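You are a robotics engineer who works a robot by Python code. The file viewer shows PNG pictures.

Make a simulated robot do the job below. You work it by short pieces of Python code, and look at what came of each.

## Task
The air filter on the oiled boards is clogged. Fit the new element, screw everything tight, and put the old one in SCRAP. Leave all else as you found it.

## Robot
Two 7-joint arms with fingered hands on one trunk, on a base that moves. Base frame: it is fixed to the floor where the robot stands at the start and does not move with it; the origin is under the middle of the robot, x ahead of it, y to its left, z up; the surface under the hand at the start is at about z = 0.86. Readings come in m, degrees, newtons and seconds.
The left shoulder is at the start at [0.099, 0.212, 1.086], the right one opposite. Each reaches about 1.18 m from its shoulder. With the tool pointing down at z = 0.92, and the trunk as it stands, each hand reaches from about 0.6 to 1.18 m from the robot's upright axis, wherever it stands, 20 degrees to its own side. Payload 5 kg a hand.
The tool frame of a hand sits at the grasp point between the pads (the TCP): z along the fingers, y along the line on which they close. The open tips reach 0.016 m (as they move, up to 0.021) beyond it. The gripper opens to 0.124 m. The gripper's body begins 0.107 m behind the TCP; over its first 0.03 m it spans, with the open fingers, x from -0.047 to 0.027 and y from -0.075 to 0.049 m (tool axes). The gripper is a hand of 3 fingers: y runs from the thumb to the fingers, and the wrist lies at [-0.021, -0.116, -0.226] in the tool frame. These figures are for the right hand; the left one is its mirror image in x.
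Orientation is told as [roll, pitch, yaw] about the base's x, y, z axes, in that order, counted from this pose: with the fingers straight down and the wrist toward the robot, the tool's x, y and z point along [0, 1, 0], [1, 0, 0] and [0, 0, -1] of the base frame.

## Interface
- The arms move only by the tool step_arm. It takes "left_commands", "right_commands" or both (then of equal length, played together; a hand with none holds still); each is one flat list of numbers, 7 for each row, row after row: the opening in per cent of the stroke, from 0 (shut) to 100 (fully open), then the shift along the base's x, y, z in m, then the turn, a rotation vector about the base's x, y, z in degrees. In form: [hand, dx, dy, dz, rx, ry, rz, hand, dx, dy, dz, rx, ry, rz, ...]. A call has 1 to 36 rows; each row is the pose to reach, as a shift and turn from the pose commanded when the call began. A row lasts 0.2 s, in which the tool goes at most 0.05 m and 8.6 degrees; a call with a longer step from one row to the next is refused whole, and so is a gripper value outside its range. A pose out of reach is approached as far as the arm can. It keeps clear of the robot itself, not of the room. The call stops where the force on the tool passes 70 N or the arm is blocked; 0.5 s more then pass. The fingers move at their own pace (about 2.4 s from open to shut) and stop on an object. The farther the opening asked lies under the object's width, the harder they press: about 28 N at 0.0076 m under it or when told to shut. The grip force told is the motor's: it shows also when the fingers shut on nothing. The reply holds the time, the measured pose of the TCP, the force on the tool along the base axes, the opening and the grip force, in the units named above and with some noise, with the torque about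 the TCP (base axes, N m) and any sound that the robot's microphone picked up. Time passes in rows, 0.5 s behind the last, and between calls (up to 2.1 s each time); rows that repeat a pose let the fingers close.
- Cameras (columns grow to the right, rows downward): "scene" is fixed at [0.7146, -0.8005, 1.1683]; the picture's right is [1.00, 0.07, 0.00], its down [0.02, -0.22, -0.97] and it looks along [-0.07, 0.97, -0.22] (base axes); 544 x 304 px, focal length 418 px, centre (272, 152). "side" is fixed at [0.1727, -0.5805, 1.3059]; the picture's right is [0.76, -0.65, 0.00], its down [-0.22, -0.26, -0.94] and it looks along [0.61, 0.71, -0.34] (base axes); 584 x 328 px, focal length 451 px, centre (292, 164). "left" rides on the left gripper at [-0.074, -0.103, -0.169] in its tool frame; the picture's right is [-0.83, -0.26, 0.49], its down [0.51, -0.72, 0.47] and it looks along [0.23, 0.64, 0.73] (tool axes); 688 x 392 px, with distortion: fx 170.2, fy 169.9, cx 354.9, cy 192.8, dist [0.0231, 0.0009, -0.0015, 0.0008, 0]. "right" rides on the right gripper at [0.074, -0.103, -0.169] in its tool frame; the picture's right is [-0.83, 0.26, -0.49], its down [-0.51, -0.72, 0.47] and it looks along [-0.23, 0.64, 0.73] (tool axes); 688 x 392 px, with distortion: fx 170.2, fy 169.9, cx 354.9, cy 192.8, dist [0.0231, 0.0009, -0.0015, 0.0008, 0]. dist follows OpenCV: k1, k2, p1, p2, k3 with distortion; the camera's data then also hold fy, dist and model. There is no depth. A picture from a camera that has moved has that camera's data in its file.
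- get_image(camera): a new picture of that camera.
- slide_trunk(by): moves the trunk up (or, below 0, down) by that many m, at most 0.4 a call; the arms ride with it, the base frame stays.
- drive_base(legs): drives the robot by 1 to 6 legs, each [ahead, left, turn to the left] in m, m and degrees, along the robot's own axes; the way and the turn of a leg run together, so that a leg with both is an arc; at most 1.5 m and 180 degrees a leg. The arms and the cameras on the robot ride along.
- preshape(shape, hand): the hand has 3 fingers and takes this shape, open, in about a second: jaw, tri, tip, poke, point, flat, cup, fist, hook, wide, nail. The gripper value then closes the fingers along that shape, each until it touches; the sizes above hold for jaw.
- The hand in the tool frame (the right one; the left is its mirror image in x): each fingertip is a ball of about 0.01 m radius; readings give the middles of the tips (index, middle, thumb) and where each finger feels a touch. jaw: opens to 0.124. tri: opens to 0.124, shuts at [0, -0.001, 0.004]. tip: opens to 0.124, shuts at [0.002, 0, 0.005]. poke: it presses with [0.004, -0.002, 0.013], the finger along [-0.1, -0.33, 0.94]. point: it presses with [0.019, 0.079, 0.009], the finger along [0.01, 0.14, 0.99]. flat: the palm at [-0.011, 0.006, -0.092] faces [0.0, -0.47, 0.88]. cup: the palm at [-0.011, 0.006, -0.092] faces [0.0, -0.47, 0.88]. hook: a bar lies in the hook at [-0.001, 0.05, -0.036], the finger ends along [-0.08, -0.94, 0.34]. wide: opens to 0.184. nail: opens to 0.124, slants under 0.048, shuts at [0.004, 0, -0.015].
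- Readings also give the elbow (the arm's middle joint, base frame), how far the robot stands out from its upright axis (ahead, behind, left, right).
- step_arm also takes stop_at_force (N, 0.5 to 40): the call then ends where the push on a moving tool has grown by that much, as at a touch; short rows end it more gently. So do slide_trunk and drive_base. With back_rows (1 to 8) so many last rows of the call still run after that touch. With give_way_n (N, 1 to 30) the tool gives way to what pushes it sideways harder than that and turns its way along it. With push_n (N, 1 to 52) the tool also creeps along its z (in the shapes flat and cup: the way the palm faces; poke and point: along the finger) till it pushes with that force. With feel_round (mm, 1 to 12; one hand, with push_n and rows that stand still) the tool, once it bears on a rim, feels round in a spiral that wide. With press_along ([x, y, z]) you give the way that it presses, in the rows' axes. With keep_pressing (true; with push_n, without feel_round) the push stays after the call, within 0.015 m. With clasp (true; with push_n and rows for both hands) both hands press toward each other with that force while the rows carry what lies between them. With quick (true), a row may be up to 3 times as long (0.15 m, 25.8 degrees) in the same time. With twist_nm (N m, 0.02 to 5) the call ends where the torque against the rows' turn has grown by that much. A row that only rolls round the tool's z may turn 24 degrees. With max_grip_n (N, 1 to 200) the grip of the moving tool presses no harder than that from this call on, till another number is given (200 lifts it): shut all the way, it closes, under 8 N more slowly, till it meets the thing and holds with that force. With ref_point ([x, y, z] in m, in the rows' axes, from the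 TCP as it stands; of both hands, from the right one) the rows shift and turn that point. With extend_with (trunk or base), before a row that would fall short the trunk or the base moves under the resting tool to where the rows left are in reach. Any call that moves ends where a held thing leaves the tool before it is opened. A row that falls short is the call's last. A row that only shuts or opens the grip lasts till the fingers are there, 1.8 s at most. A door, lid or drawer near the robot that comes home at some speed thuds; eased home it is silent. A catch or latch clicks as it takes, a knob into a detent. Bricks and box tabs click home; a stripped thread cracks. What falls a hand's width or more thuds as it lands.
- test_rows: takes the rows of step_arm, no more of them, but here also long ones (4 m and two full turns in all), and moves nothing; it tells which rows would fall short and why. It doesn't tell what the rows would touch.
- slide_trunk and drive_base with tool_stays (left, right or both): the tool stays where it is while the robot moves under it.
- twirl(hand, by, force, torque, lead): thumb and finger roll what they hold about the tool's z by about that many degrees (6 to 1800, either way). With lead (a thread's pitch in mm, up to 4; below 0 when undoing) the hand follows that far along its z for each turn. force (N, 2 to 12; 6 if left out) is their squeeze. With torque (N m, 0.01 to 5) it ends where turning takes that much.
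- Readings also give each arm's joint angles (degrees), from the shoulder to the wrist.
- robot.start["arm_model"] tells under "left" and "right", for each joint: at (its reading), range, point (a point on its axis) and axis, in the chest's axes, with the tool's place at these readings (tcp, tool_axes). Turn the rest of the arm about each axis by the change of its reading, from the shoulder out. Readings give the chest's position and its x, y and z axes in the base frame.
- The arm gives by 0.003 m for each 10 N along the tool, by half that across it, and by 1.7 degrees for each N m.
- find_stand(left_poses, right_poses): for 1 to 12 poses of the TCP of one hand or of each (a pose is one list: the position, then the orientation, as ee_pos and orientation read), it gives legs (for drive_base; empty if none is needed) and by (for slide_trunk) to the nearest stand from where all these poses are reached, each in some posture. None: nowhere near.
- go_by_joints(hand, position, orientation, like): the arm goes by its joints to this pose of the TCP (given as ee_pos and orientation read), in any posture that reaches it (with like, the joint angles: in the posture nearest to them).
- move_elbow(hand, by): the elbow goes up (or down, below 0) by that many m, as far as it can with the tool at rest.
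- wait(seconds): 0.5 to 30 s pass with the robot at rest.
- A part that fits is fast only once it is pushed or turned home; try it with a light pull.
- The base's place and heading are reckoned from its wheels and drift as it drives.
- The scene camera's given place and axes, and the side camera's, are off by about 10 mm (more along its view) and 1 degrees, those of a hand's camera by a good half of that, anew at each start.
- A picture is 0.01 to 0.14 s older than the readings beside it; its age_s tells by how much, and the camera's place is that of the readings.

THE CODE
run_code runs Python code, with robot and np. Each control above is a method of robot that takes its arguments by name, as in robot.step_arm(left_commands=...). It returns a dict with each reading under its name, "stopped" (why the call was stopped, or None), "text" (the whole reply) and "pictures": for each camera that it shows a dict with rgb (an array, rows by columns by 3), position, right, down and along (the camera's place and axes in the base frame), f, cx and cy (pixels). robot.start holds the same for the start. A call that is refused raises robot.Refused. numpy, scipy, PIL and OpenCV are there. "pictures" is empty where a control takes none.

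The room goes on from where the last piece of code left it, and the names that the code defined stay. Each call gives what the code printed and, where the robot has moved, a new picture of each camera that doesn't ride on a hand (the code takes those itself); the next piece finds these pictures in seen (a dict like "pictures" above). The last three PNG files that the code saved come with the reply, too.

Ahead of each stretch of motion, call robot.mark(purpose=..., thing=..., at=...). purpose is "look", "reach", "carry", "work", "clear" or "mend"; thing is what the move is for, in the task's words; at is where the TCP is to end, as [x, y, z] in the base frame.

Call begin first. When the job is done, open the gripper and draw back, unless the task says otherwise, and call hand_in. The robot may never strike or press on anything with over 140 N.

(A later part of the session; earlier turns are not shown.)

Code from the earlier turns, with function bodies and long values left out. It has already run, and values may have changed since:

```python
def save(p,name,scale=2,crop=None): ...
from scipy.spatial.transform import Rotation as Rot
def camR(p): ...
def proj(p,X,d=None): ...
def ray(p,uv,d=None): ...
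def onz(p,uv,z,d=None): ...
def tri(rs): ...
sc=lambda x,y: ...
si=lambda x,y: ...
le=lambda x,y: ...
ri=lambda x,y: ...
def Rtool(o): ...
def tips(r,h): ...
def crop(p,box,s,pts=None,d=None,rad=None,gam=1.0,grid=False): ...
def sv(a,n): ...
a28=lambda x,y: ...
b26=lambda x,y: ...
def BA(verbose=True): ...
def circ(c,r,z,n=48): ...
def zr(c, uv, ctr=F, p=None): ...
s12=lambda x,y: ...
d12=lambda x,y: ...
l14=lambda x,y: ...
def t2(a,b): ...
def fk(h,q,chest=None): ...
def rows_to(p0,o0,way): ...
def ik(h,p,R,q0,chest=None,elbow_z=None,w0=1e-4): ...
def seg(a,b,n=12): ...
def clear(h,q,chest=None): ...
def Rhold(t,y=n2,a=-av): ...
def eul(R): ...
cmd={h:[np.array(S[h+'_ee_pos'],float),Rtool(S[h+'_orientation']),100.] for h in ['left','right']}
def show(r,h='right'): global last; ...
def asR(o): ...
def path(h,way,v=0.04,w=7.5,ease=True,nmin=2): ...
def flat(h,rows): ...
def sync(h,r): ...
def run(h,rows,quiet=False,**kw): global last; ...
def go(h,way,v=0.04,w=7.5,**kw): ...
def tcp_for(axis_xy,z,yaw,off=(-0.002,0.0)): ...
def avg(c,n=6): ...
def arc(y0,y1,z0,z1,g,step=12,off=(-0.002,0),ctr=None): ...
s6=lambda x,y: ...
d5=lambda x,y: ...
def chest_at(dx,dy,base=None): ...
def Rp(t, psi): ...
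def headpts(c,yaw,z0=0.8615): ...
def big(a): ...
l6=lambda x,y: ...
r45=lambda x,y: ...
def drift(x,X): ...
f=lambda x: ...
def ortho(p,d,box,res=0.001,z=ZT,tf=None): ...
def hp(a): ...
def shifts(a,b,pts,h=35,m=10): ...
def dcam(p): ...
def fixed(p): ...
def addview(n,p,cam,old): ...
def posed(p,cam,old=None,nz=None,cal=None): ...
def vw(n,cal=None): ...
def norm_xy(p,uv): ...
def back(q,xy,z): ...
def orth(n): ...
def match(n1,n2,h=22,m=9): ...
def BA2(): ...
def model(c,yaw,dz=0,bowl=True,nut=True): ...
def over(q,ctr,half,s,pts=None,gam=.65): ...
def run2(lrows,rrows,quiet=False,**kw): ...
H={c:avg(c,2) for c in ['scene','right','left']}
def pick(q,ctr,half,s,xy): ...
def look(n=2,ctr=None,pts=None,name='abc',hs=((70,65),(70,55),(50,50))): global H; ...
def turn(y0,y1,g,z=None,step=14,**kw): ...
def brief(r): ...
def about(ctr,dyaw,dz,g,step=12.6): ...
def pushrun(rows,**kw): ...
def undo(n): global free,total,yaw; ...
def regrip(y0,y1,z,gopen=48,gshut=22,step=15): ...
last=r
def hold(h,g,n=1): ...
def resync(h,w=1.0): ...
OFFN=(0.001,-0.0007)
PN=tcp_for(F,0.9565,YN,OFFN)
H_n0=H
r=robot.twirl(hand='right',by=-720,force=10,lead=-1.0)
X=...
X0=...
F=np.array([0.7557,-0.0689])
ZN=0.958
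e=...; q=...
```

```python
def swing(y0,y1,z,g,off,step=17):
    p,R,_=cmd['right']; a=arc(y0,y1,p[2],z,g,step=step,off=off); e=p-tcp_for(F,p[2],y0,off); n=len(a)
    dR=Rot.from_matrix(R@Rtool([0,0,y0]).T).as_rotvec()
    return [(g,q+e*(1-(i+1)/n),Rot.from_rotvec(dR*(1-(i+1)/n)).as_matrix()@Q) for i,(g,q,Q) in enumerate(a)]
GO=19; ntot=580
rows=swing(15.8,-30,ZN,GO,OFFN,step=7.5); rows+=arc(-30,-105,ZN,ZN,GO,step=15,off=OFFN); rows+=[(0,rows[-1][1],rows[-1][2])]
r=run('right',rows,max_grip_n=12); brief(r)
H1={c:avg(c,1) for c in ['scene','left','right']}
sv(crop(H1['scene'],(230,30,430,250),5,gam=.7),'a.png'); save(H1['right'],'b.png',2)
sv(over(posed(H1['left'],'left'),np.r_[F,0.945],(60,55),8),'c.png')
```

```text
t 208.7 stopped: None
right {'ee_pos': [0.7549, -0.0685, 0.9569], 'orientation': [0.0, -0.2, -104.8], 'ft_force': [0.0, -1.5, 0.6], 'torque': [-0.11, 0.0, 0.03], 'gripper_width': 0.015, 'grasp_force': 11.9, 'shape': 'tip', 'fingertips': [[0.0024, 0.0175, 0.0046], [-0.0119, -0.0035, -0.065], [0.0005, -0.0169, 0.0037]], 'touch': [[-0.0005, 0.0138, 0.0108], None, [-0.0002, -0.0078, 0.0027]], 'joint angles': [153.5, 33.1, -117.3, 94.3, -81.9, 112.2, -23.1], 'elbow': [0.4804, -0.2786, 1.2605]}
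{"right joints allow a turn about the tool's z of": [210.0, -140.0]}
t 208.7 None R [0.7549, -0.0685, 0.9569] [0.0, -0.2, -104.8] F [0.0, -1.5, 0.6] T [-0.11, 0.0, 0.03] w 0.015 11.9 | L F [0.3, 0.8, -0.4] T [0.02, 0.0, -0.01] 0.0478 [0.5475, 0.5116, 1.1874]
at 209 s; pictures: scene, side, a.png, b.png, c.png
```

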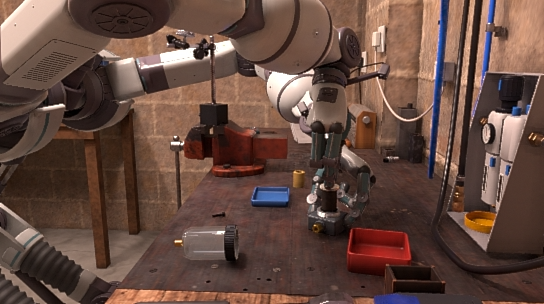

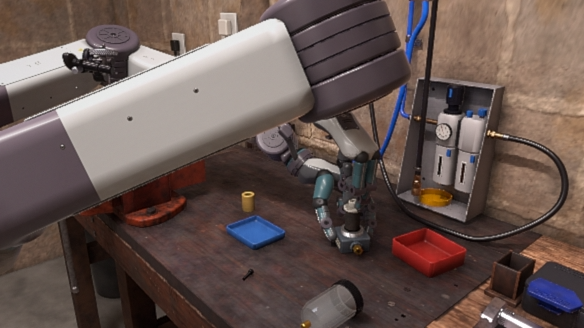

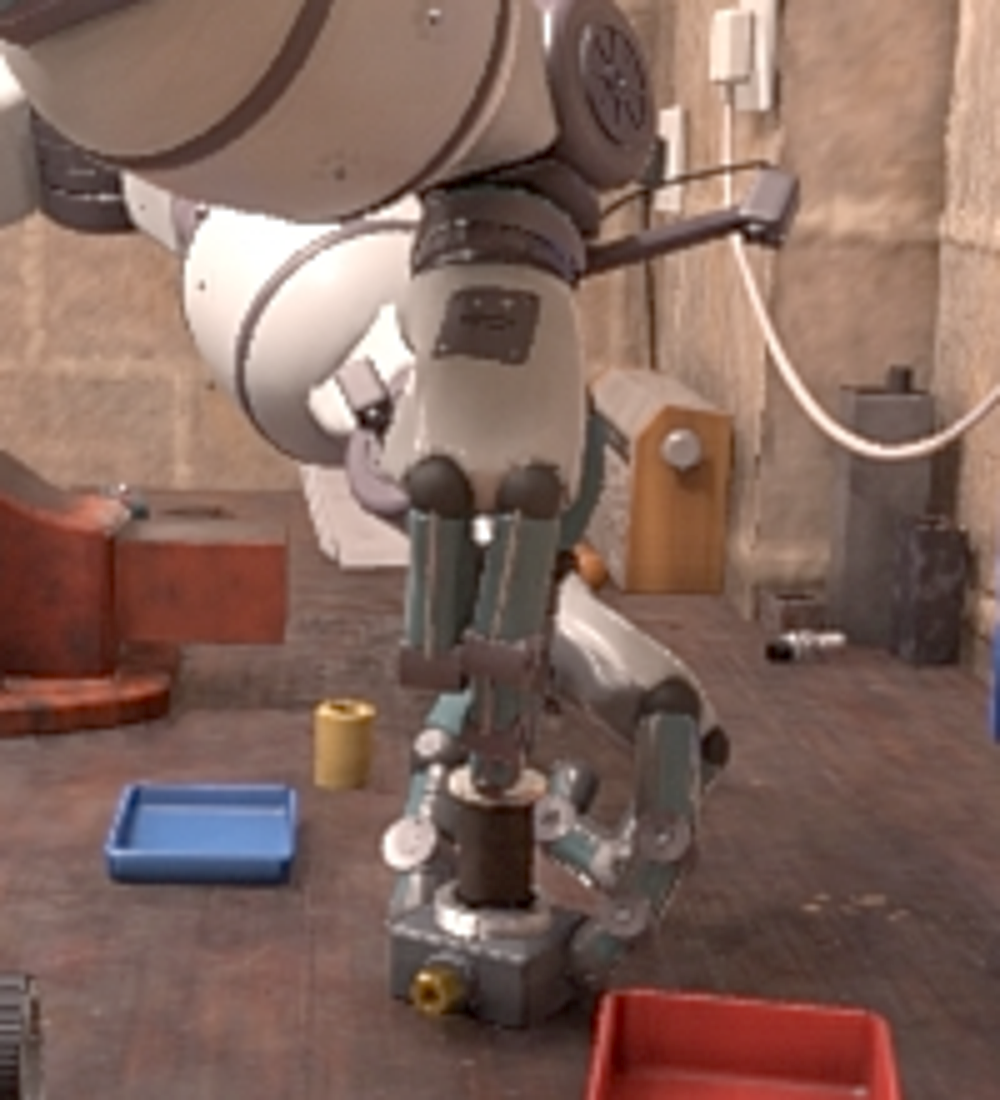

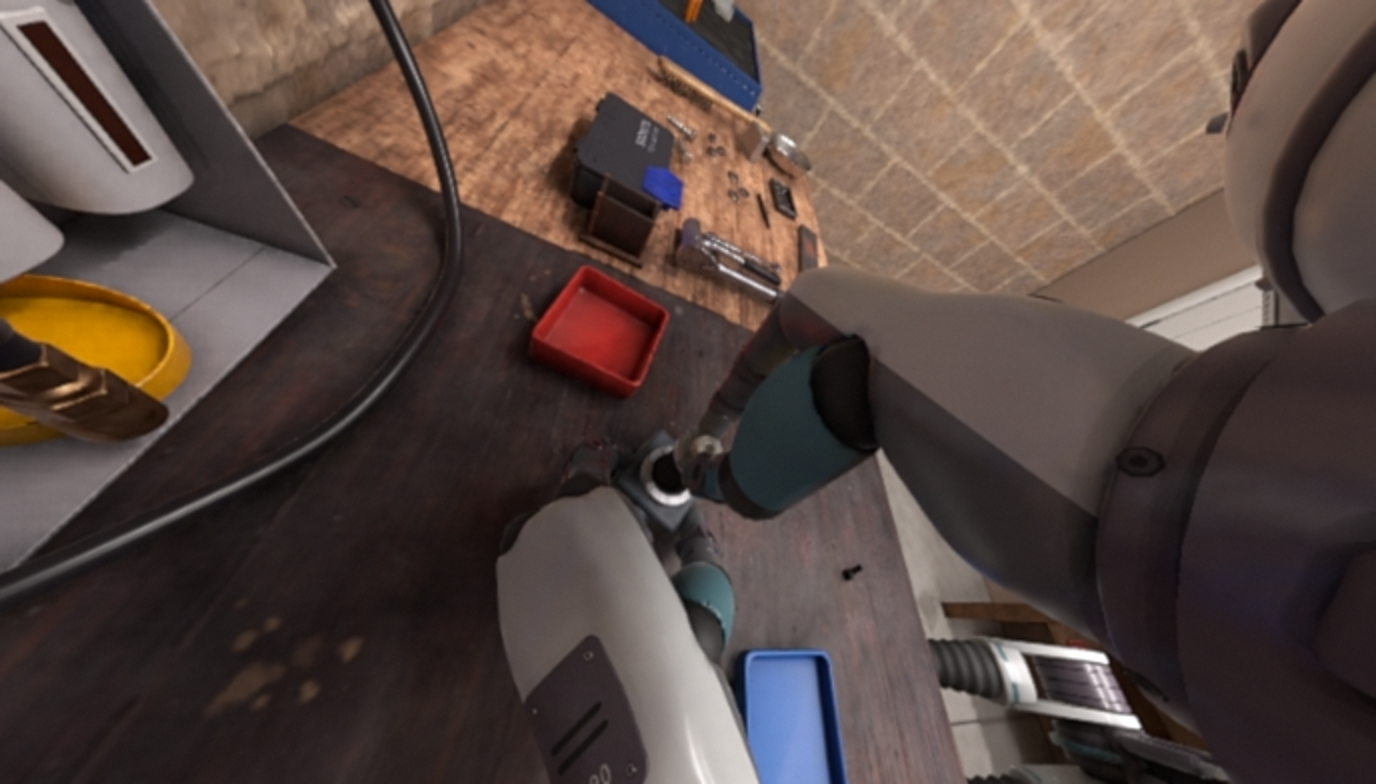

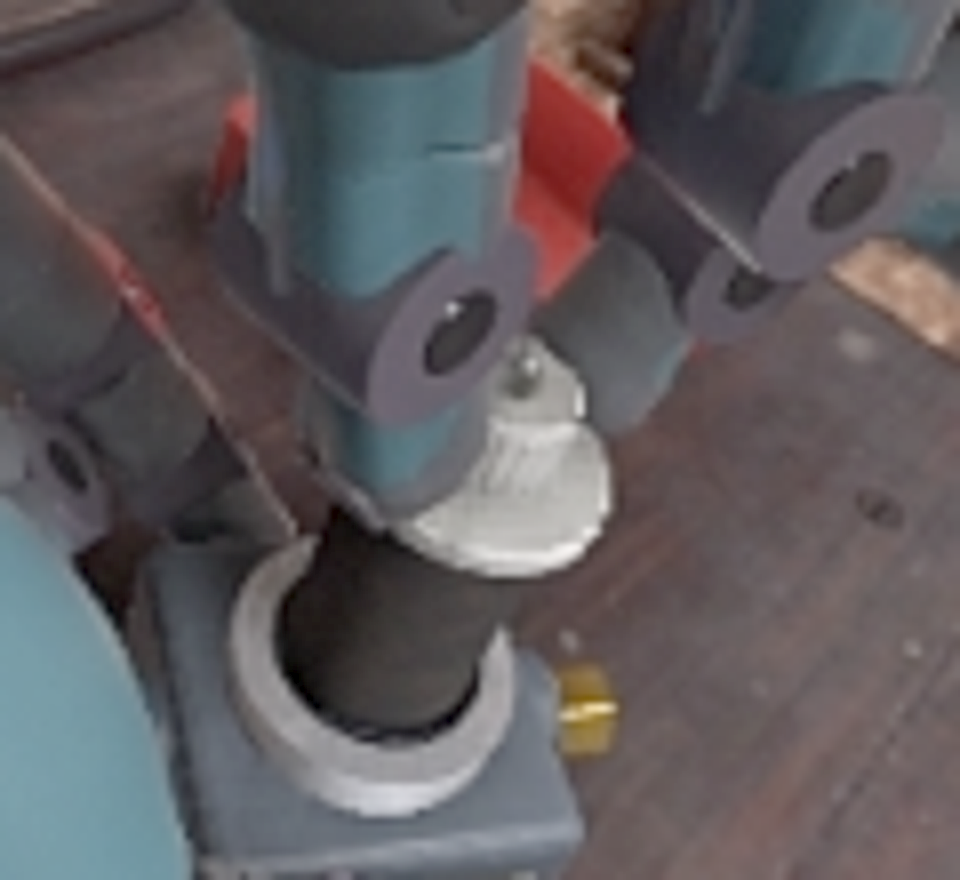

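```python
nfree=False; gripped=True
def undo_nut(n):
    global ntot,nfree,gripped
    for k in range(n):
        if not gripped:
            z=0.9575+0.001*ntot/360
            rows=hold('right',GO)+swing(30,-105,z,GO,OFFN); rows+=[(0,rows[-1][1],rows[-1][2])]
            r=run('right',rows,quiet=True); brief(r); print('    ',r.get('right_touch'))
            if r['stopped']: break
        resync('right'); z0=cmd['right'][0][2]
        r=pushrun(about(F,135,0,0,step=15),push_n=2.0,press_along=[0,0,1]); brief(r); ntot+=135; gripped=False
        print('total',ntot,'rise',round(r['right_ee_pos'][2]-z0,4),r.get('right_touch'))
        if r['stopped'] or r['right_ee_pos'][2]-z0>0.0035 or not r.get('right_touch'): nfree=True; break
undo_nut(3)
look(n=2,ctr=np.r_[F,0.945],pts=None,hs=((60,55),(60,55),(45,45)))
```

```text
t 211.0 None R [0.7563, -0.0705, 0.9598] [-0.2, -0.1, 30.1] F [-0.7, -0.6, -1.9] T [0.0, -0.05, 0.0] w 0.0134 12.0 | L F [0.3, 0.9, -1.1] T [-0.02, 0.04, 0.01] 0.0478 [0.5489, 0.5121, 1.1876]
total 715 rise 0.0029 [[-0.0008, 0.0109, 0.0083], None, [-0.0003, -0.0069, 0.0037]]
t 215.6 None R [0.7535, -0.0685, 0.9592] [-0.2, -0.3, -105.1] F [-2.2, -0.9, -0.3] T [-0.09, 0.05, -0.01] w 0.0122 12.0 | L F [0.0, 2.5, 0.4] T [-0.03, 0.0, 0.01] 0.0478 [0.548, 0.5093, 1.1857]
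     [[0.0028, 0.0117, 0.0082], None, [0.0009, -0.0091, 0.0034]]
t 217.8 None R [0.7594, -0.0712, 0.96] [-0.6, -0.1, 30.0] F [-0.5, 1.3, -2.0] T [-0.05, 0.02, -0.04] w 0.0116 12.2 | L F [0.7, -1.1, 0.2] T [0.03, 0.06, 0.0] 0.0479 [0.5474, 0.5131, 1.1889]
total 850 rise 0.0008 [[0.0022, 0.0076, 0.0056], None, [-0.0002, -0.0093, 0.004]]
t 222.2 None R [0.7551, -0.0702, 0.9611] [-0.1, 0.1, -105.1] F [0.8, -0.6, 0.7] T [0.03, -0.02, -0.06] w 0.0112 11.6 | L F [0.3, 1.1, 0.8] T [-0.01, 0.02, -0.05] 0.0476 [0.5481, 0.5112, 1.1903]
     [[0.0016, 0.0075, 0.0057], None, [0.0001, -0.0097, 0.0056]]
t 224.6 None R [0.7576, -0.0689, 0.9686] [-0.4, -0.2, 30.0] F [0.5, 0.3, 1.3] T [0.0, 0.02, 0.01] w 0.0056 0.0 | L F [0.7, -0.4, -0.3] T [-0.05, -0.04, 0.0] 0.0476 [0.5481, 0.5112, 1.1903]
total 985 rise 0.0075 [[0.0029, 0.0052, 0.0133], None, [0.0, -0.0115, 0.0128]]
at 225 s; pictures: scene, side, a.png, b.png, c.png
```

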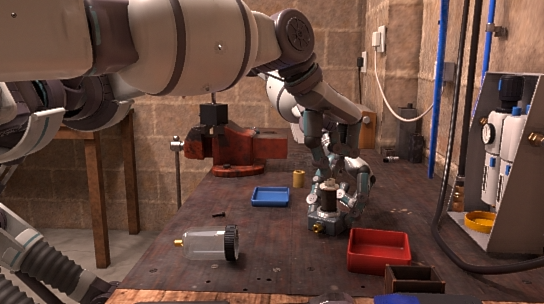

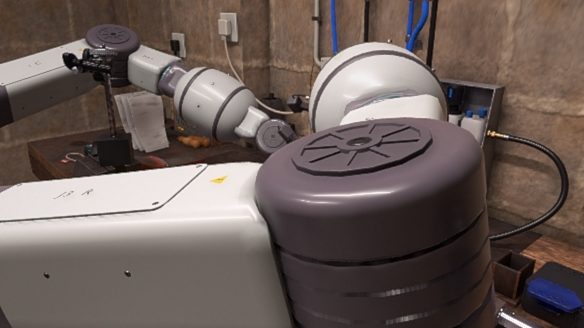

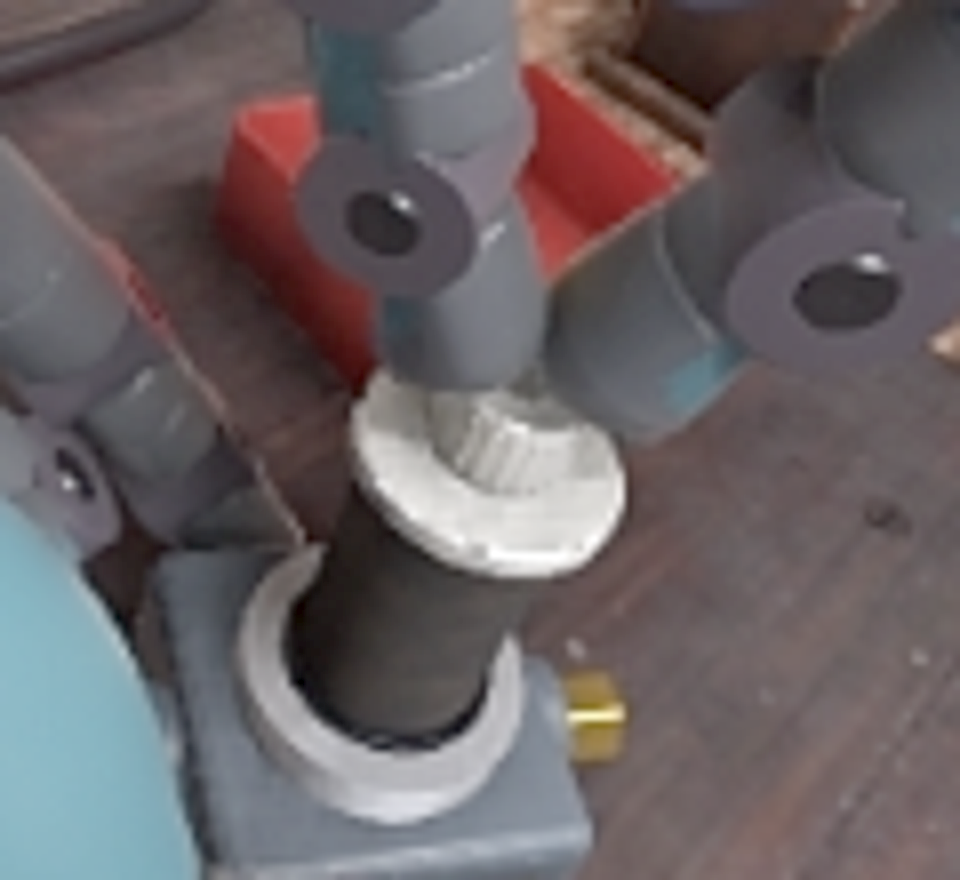

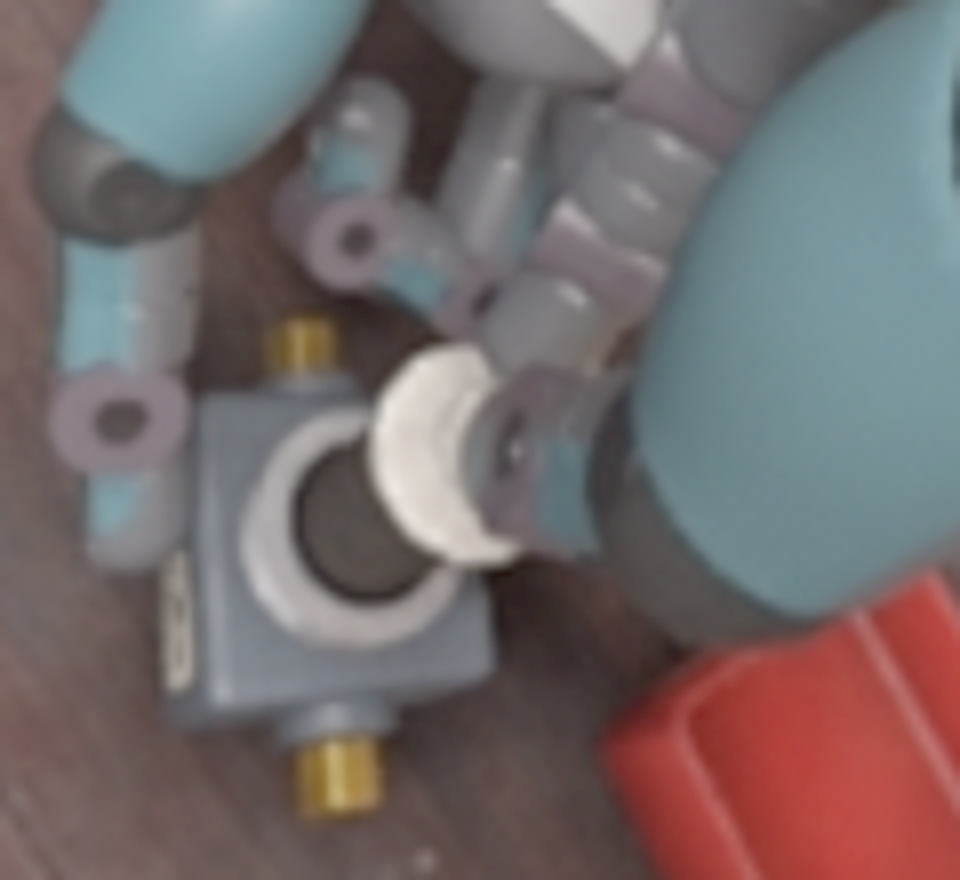

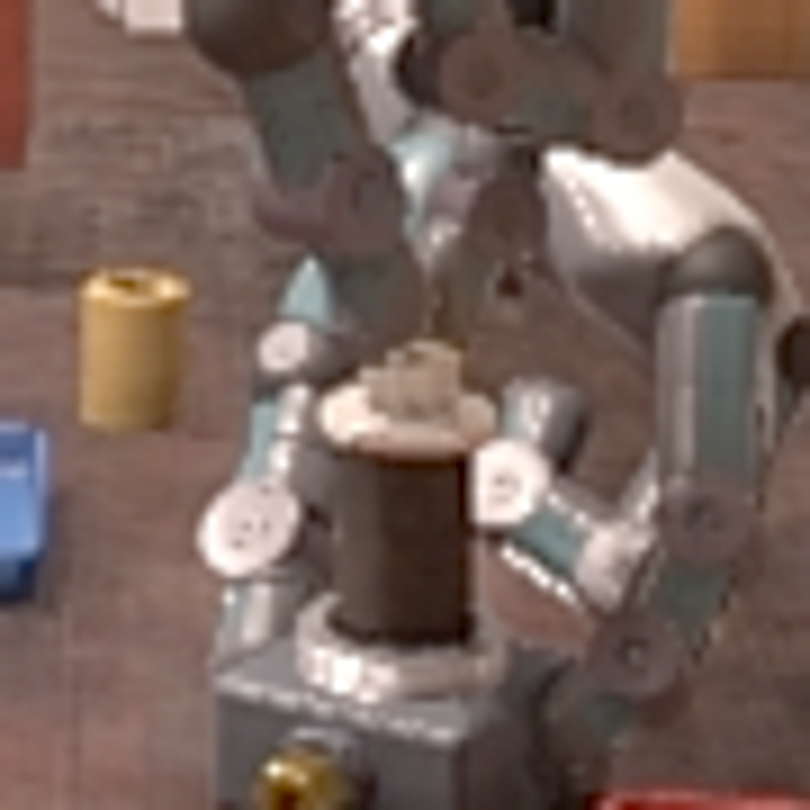

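```python
robot.mark(purpose='mend',thing='filter nut',at=tcp_for(F,0.9577,-105,OFFN).tolist())
resync('right'); F=np.array([0.7556,-0.0689]); ntot=940
def nut_top(): return 0.9543+0.001*ntot/360
def nut_regrip(y0=30,y1=-105,dz=0.0008):
    rows=hold('right',GO)+swing(y0,y1,nut_top()+dz,GO,OFFN); rows+=[(0,rows[-1][1],rows[-1][2])]
    r=run('right',rows,quiet=True); brief(r); print('    ',r.get('right_touch'),'depth',round(nut_top()-r['right_ee_pos'][2],4)); return r
p,R,_=cmd['right']
rows=hold('right',GO)+arc(30,0,p[2],nut_top()+0.0008,GO,step=7.5,off=OFFN)+arc(0,-105,nut_top()+0.0008,nut_top()+0.0008,GO,step=15,off=OFFN); rows+=[(0,rows[-1][1],rows[-1][2])]
r=run('right',rows,quiet=True); brief(r); print(r.get('right_touch'))
robot.mark(purpose='work',thing='filter nut',at=tcp_for(F,0.96,30,OFFN).tolist())
gripped=True; nfree=False
def undo_nut(n):
    global ntot,nfree,gripped
    for k in range(n):
        if not gripped:
            r=nut_regrip()
            if r['stopped']: break
        resync('right',0.5); z0=last['right_ee_pos'][2]
        r=pushrun(about(F,135,0,0,step=15),push_n=1.6,press_along=[0,0,1]); brief(r); ntot+=135; gripped=False
        cmd['right'][0][2]+=0.0005
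        print('total',ntot,'rise',round(r['right_ee_pos'][2]-z0,4),'over top',round(r['right_ee_pos'][2]-nut_top(),4),r.get('right_touch'))
        if r['stopped'] or r['right_ee_pos'][2]-nut_top()>0.0045 or not r.get('right_touch'): nfree=True; break
undo_nut(4)
look(n=2,ctr=np.r_[F,0.945],pts=None,hs=((60,55),(60,55),(45,45)))
```

```text
t 228.7 None R [0.7542, -0.07, 0.9592] [0.2, -0.1, -104.8] F [-0.2, 0.4, 1.4] T [-0.04, 0.01, 0.0] w 0.013 12.2 | L F [-0.5, 1.3, 0.7] T [-0.02, -0.01, 0.01] 0.048 [0.5481, 0.5112, 1.1903]
[[0.0022, 0.0124, 0.0094], None, [0.0012, -0.0093, 0.004]]
t 231.1 None R [0.7564, -0.0694, 0.9618] [-0.1, 0.0, 29.7] F [-0.4, -1.1, -2.4] T [0.0, -0.03, -0.04] w 0.0118 12.1 | L F [1.1, 0.5, 1.1] T [-0.05, -0.07, 0.0] 0.048 [0.5481, 0.5112, 1.1903]
total 1075 rise 0.0026 over top 0.0045 [[0.0015, 0.01, 0.0063], None, [0.0009, -0.0082, 0.0038]]
at 231 s; pictures: scene, side, a.png, b.png, c.png
```

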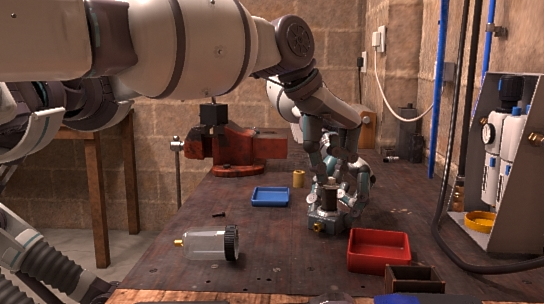

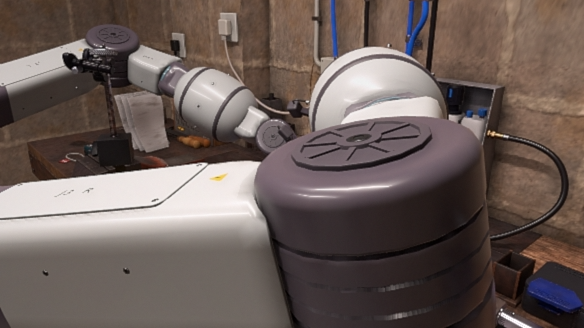

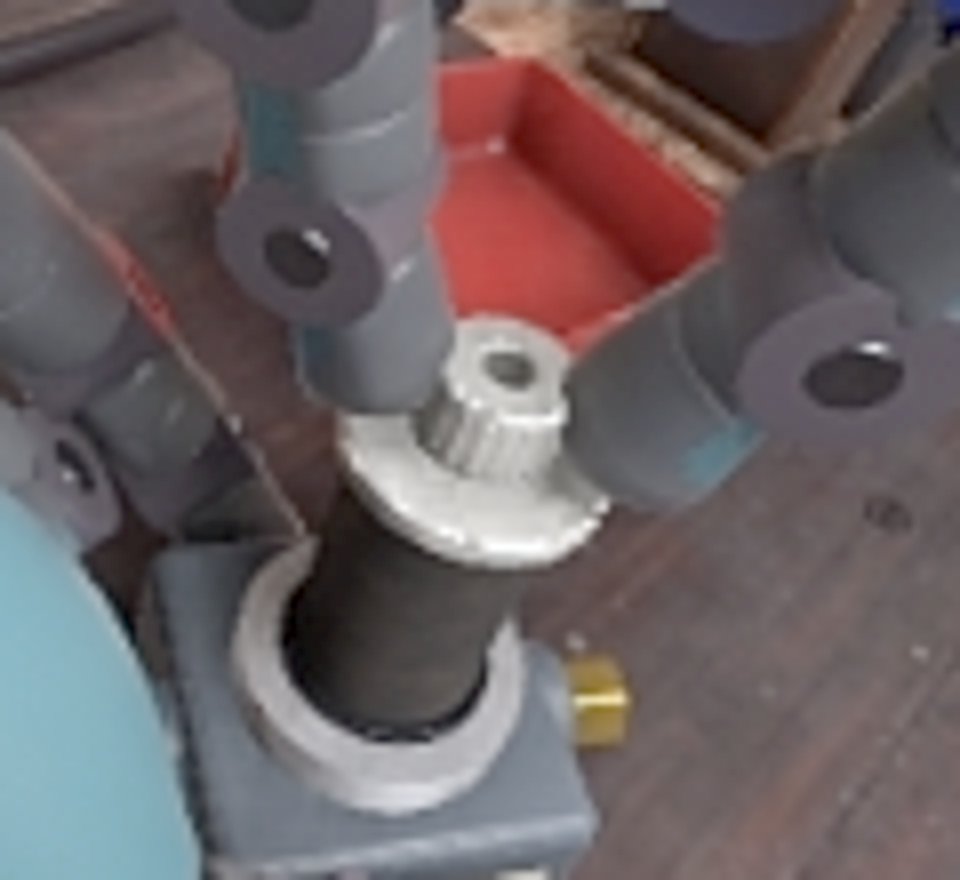

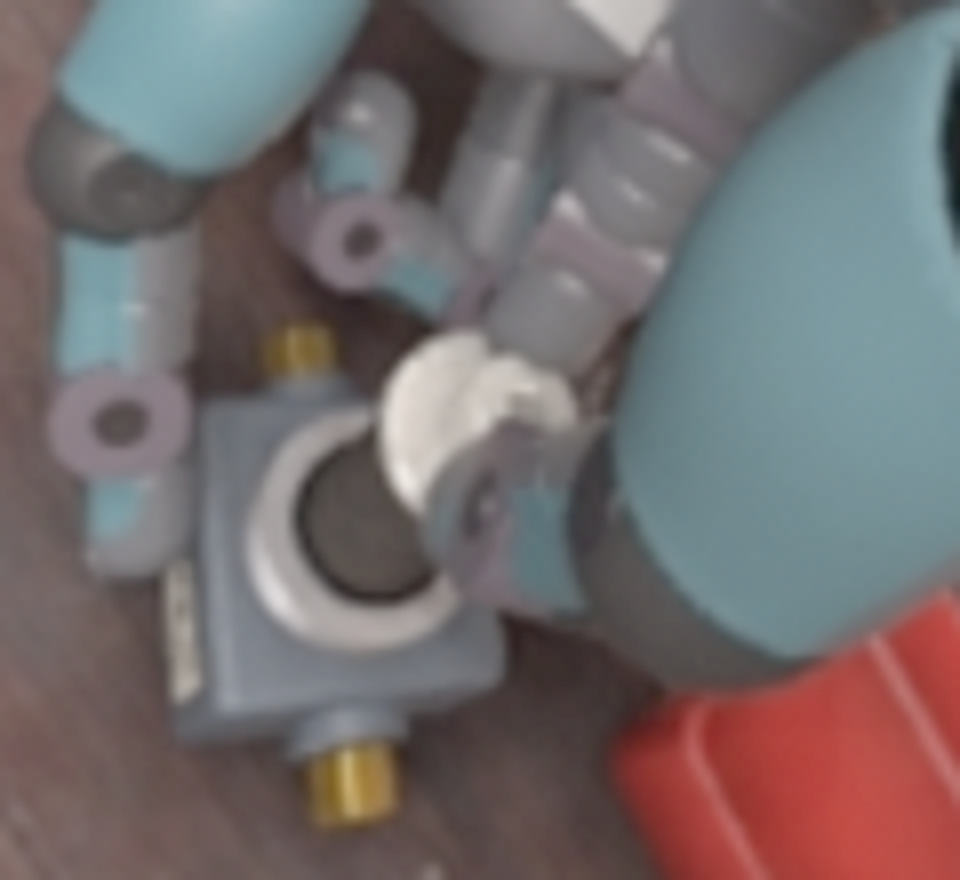

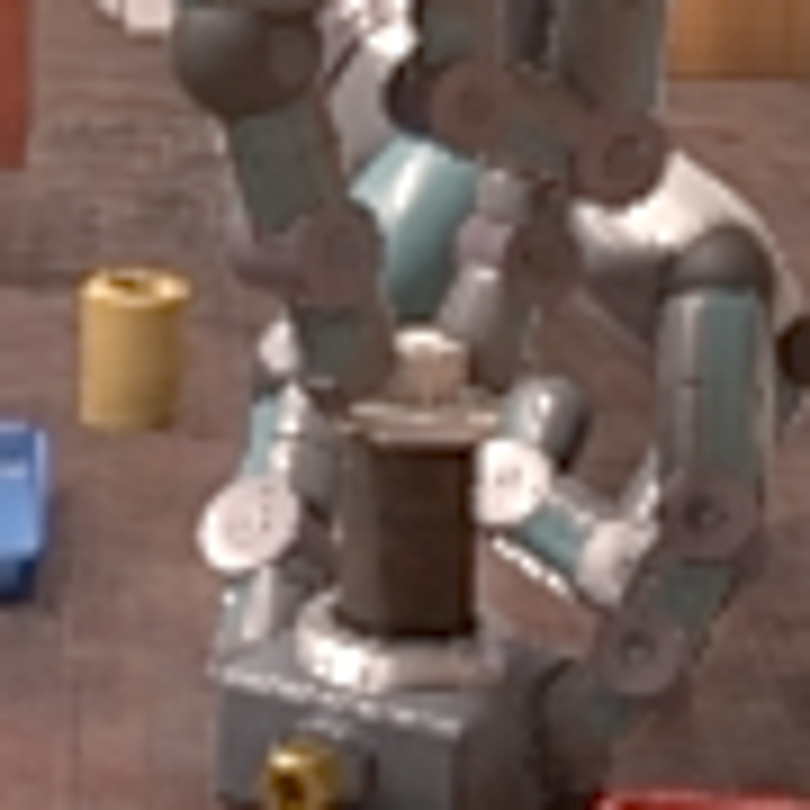

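```python
nfree=False
def undo_nut(n):
    global ntot,nfree,gripped
    for k in range(n):
        if not gripped:
            r=nut_regrip(dz=0.0005)
            if r['stopped']: break
        resync('right',0.5); z0=last['right_ee_pos'][2]
        r=pushrun(about(F,135,0,0,step=15),push_n=1.0,press_along=[0,0,1]); brief(r); ntot+=135; gripped=False
        cmd['right'][0][2]+=0.0004
        print('total',ntot,'rise',round(r['right_ee_pos'][2]-z0,4),'over top',round(r['right_ee_pos'][2]-nut_top(),4),r.get('right_touch'))
        if r['stopped'] or r['right_ee_pos'][2]-nut_top()>0.0055 or not r.get('right_touch'): nfree=True; break
undo_nut(4)
look(n=2,ctr=np.r_[F,0.945],pts=None,hs=((60,55),(60,55),(45,45)))
```

```text
t 235.0 None R [0.7546, -0.069, 0.9593] [0.2, -0.3, -105.4] F [-1.8, -4.1, 7.5] T [-0.17, 0.03, -0.01] w 0.0095 8.3 | L F [0.2, 1.1, -0.1] T [-0.03, -0.04, -0.04] 0.048 [0.5481, 0.5112, 1.1903]
     [[0.0018, 0.016, 0.0131], None, [0.0008, -0.0083, 0.0045]] depth -0.002
t 237.3 None R [0.7573, -0.0691, 0.9599] [-0.1, -0.2, 30.1] F [-0.8, -2.1, -2.1] T [-0.01, 0.0, -0.03] w 0.0116 11.8 | L F [0.8, 2.1, 1.5] T [-0.05, -0.06, 0.03] 0.048 [0.5473, 0.5099, 1.1884]
total 1210 rise 0.0006 over top 0.0022 [[0.0018, 0.0114, 0.0069], None, [0.001, -0.0085, 0.0033]]
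t 241.6 None R [0.7557, -0.0682, 0.9584] [0.2, -0.2, -104.9] F [0.3, -0.2, 0.0] T [-0.05, 0.05, 0.04] w 0.0191 11.9 | L F [-0.4, 1.0, 0.4] T [-0.06, -0.05, -0.03] 0.048 [0.5496, 0.5121, 1.1827]
     [[-0.0003, 0.014, 0.0095], None, [0.0007, -0.0073, 0.0034]] depth -0.0007
t 243.9 None R [0.7562, -0.0682, 0.9603] [-0.1, -0.3, 30.0] F [0.4, -1.7, 0.1] T [-0.03, -0.05, -0.04] w 0.0174 12.5 | L F [-0.7, 2.5, 0.2] T [-0.03, -0.03, 0.01] 0.048 [0.5496, 0.5121, 1.1827]
total 1345 rise 0.0019 over top 0.0023 [[0.0012, 0.0133, 0.0086], None, [0.0006, -0.0081, 0.0032]]
t 247.7 None R [0.7539, -0.0691, 0.9596] [0.2, -0.1, -104.9] F [-1.4, -1.7, 3.3] T [-0.09, 0.05, -0.02] w 0.0124 11.8 | L F [0.9, 0.3, 0.1] T [0.06, 0.05, -0.03] 0.0481 [0.5503, 0.5111, 1.1862]
     [[0.002, 0.0128, 0.0096], None, [0.0, -0.0088, 0.0037]] depth -0.0016
t 250.1 None R [0.7558, -0.0701, 0.961] [-0.1, -0.1, 30.0] F [-0.8, 0.0, -2.2] T [0.03, -0.02, -0.02] w 0.0108 11.5 | L F [-0.1, 1.3, 1.5] T [0.02, 0.06, 0.0] 0.0481 [0.5503, 0.5111, 1.1862]
total 1480 rise 0.0014 over top 0.0026 [[0.0015, 0.0109, 0.0067], None, [0.0002, -0.0076, 0.0046]]
t 254.0 None R [0.753, -0.0694, 0.9602] [0.1, -0.1, -104.9] F [-1.9, -2.2, 2.8] T [-0.08, 0.0, -0.05] w 0.0102 11.8 | L F [1.0, 1.4, 0.0] T [-0.01, -0.05, 0.01] 0.0484 [0.5471, 0.5114, 1.1876]
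     [[0.0018, 0.0126, 0.0087], None, [0.0011, -0.0086, 0.004]] depth -0.0018
t 256.4 None R [0.7571, -0.0701, 0.9656] [-0.3, -0.2, 30.1] F [0.2, 0.9, 0.7] T [0.02, 0.0, 0.02] w 0.0089 5.1 | L F [1.1, -0.8, 0.7] T [-0.01, -0.04, 0.03] 0.0481 [0.5476, 0.5108, 1.1884]
total 1615 rise 0.0054 over top 0.0068 [[0.0035, 0.0089, 0.0055], None, [0.0025, -0.0083, 0.0044]]
at 256 s; pictures: scene, side, a.png, b.png, c.png
```

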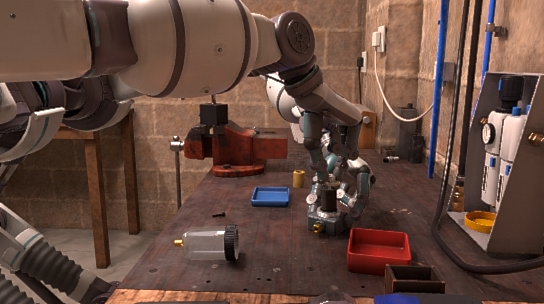

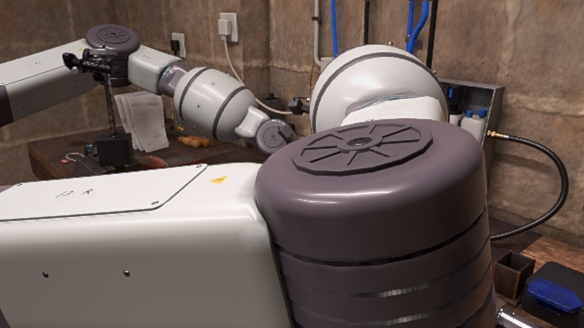

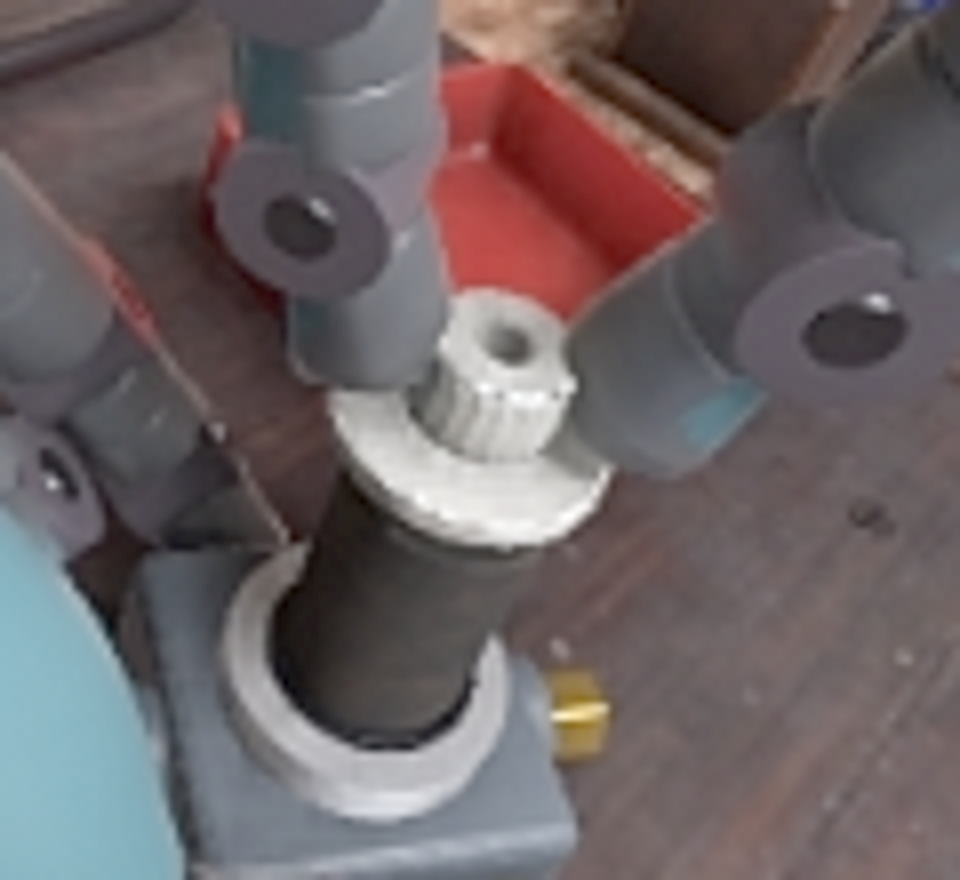

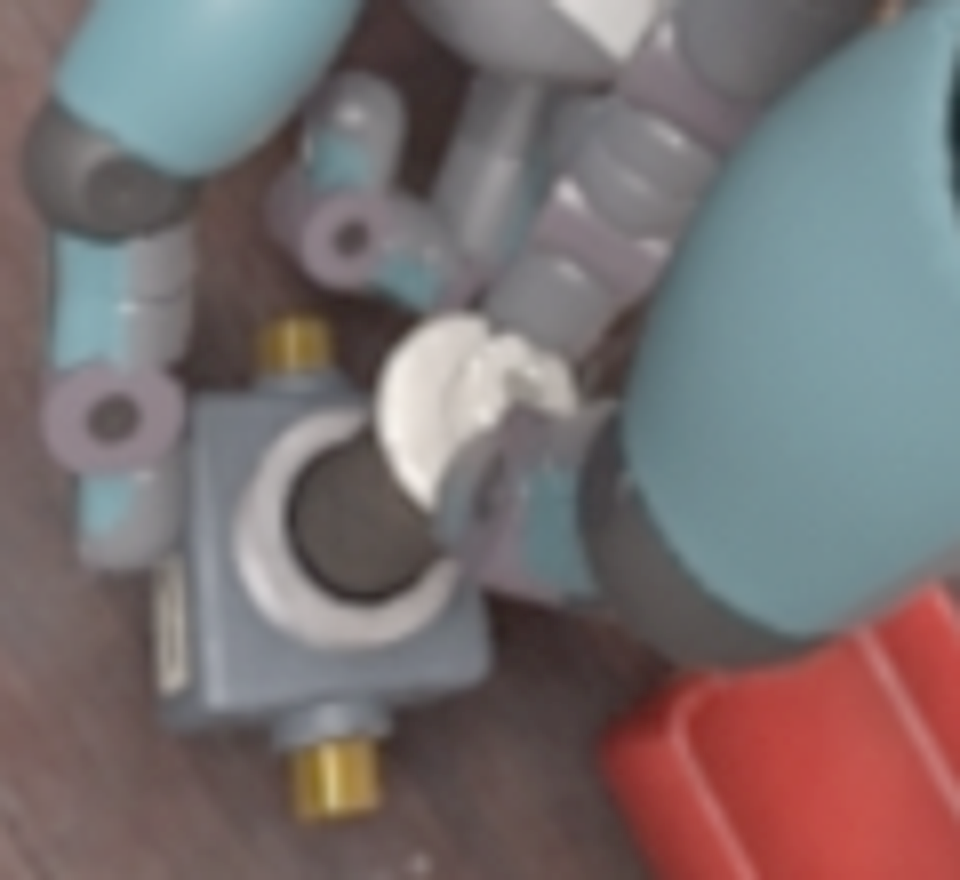

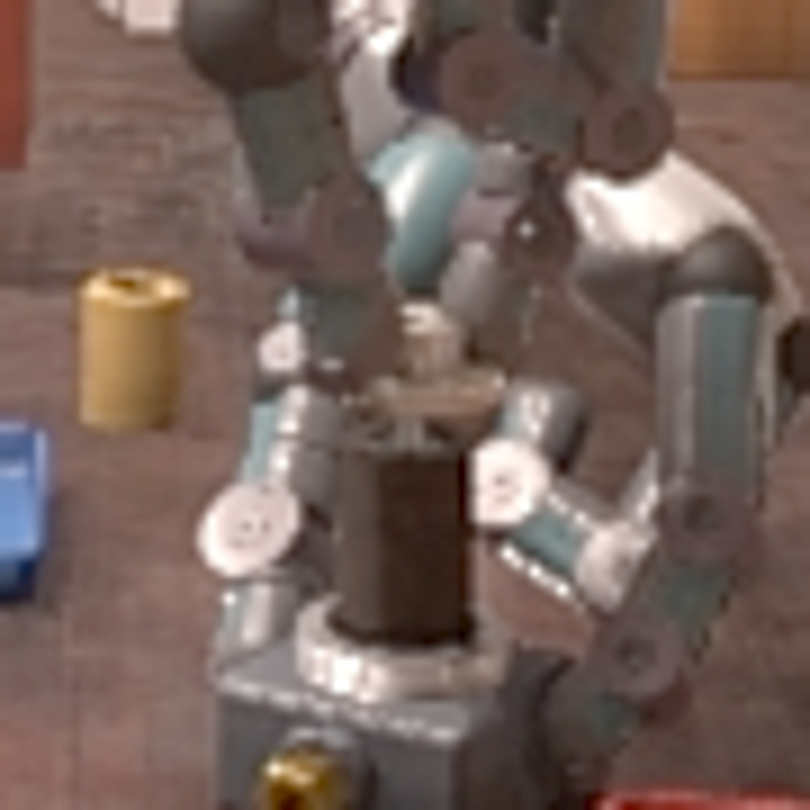

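```python
resync('right'); p,R,_=cmd['right']; R30=Rtool([0,0,30])
PARK_N=np.array([0.685,-0.165,0.879])
robot.mark(purpose='carry',thing='filter nut',at=PARK_N.tolist())
rows=path('right',[(0,p+[-0.0005,0.0005,0.02],R30)],v=0.006)
r=run('right',rows,quiet=True); brief(r); print(r.get('right_touch'))
look(n=2,ctr=np.r_[F,0.95],pts=None,hs=((60,65),(60,55),(45,45)))
```

```text
t 257.7 None R [0.7577, -0.0687, 0.9854] [0.1, -0.2, 29.8] F [-0.2, -0.1, -0.8] T [0.03, 0.03, -0.03] w 0.0106 4.8 | L F [0.0, 0.1, 1.0] T [-0.03, 0.01, -0.02] 0.0477 [0.5493, 0.5111, 1.1863]
[[0.0031, 0.0098, 0.0058], None, [0.0016, -0.0084, 0.0041]]
at 258 s; pictures: scene, side, a.png, b.png, c.png
```

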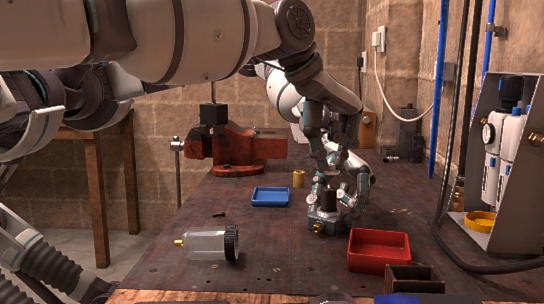

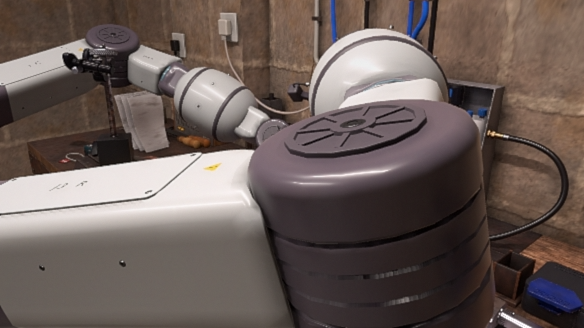

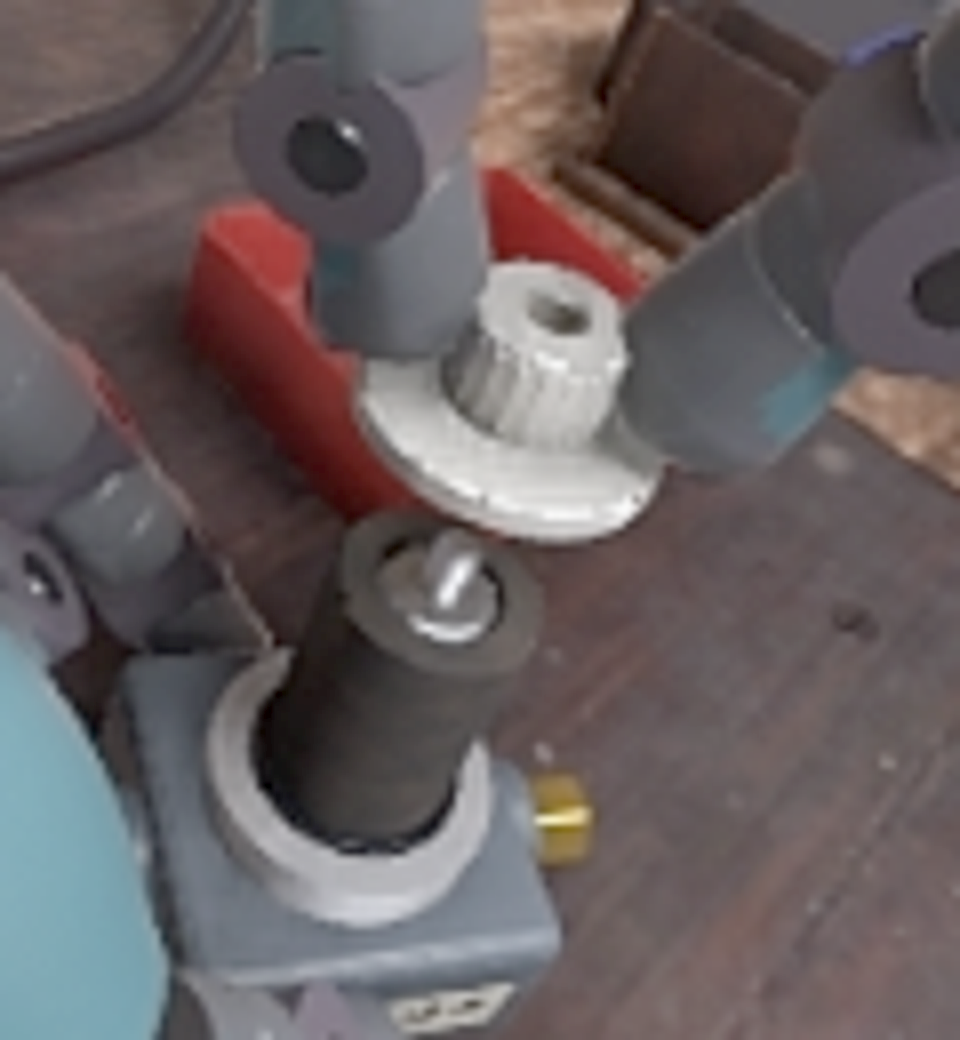

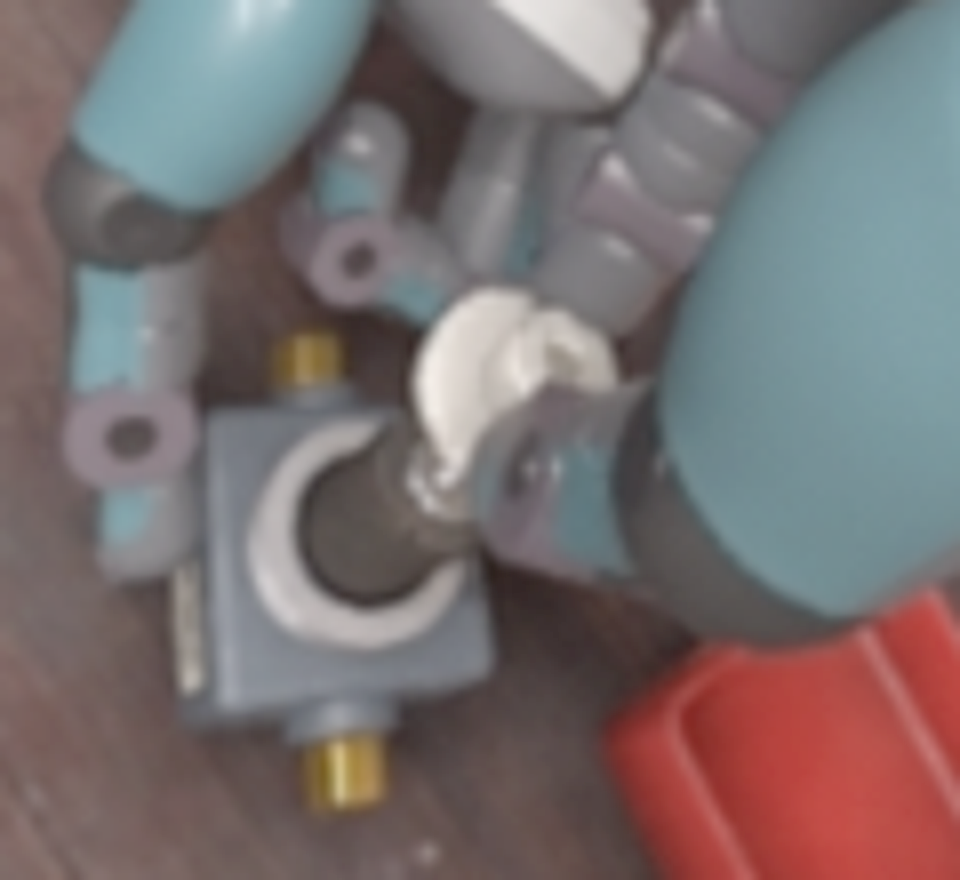

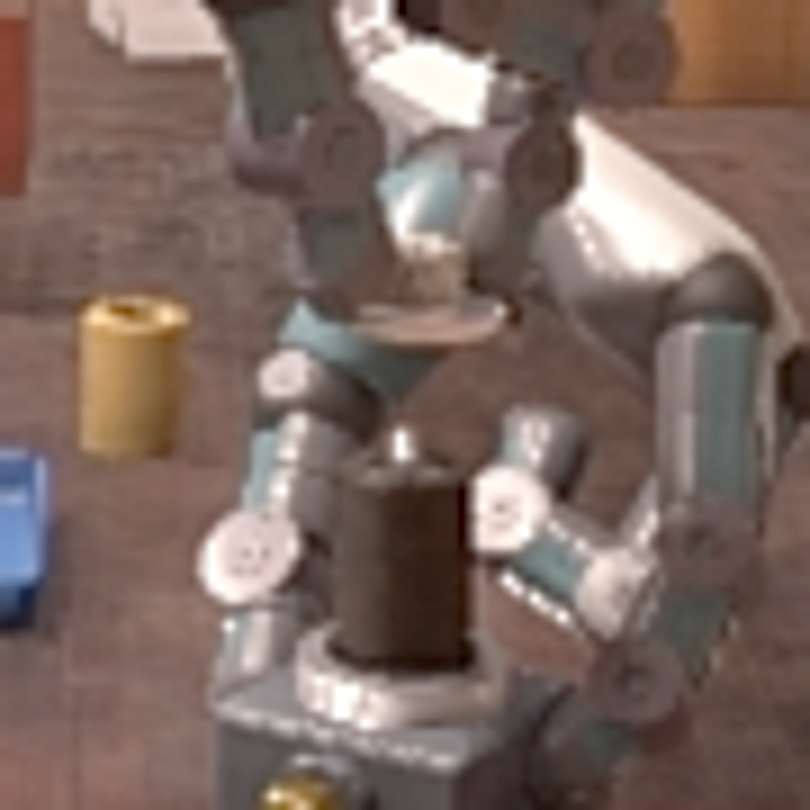

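```python
H_post=H; resync('right')
rows=path('right',[(0,[0.725,-0.112,0.975],Rtool([0,0,18])),(0,[0.69,-0.158,0.92],Rtool([0,0,4])),(0,PARK_N+[0,0,0.009],Rtool([0,0,0]))],v=0.022)
r=run('right',rows,quiet=True); brief(r); print(r.get('right_touch')); resync('right')
r=run('right',[(0,PARK_N+[0,0,0.009-0.002*i],Rtool([0,0,0])) for i in range(1,9)],stop_at_force=2.0,quiet=True); brief(r); print(r.get('right_touch'))
look(n=2,ctr=np.r_[F,0.93],pts=None,hs=((60,65),(60,55),(45,45)))
sv(over(posed(H['scene'],'scene'),PARK_N,(45,40),10),'c.png'); sv(over(posed(H['right'],'right'),PARK_N,(50,45),9),'b.png')
```

```text
t 259.8 None R [0.6848, -0.1655, 0.8887] [0.1, -0.3, 0.0] F [0.4, 0.8, 0.9] T [-0.05, 0.01, -0.01] w 0.0089 4.8 | L F [-0.1, -1.3, -0.9] T [0.04, 0.02, 0.02] 0.0477 [0.5484, 0.514, 1.1863]
[[0.0029, 0.01, 0.0054], None, [0.0022, -0.0097, 0.0037]]
t 261.6 stopped in row 7 (right hand): the force on the tool changed by as much as was asked; the commanded pose now lies on the row's line, as far along as the tool got R [0.685, -0.1641, 0.879] [0.1, -0.3, 0.1] F [-0.4, -0.2, 0.3] T [-0.05, -0.02, 0.01] w 0.0082 7.2 | L F [0.4, 0.2, -0.1] T [-0.01, -0.03, 0.02] 0.0477 [0.5484, 0.514, 1.1863]
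    {'stopped in row 7 (right hand)': "the force on the tool changed by as much as was asked; the commanded pose now lies on the row's line, as far along as the tool got"}
[[0.0044, 0.0087, 0.0068], None, [0.0017, -0.0103, 0.0041]]
at 262 s; pictures: scene, side, a.png, c.png, b.png
```

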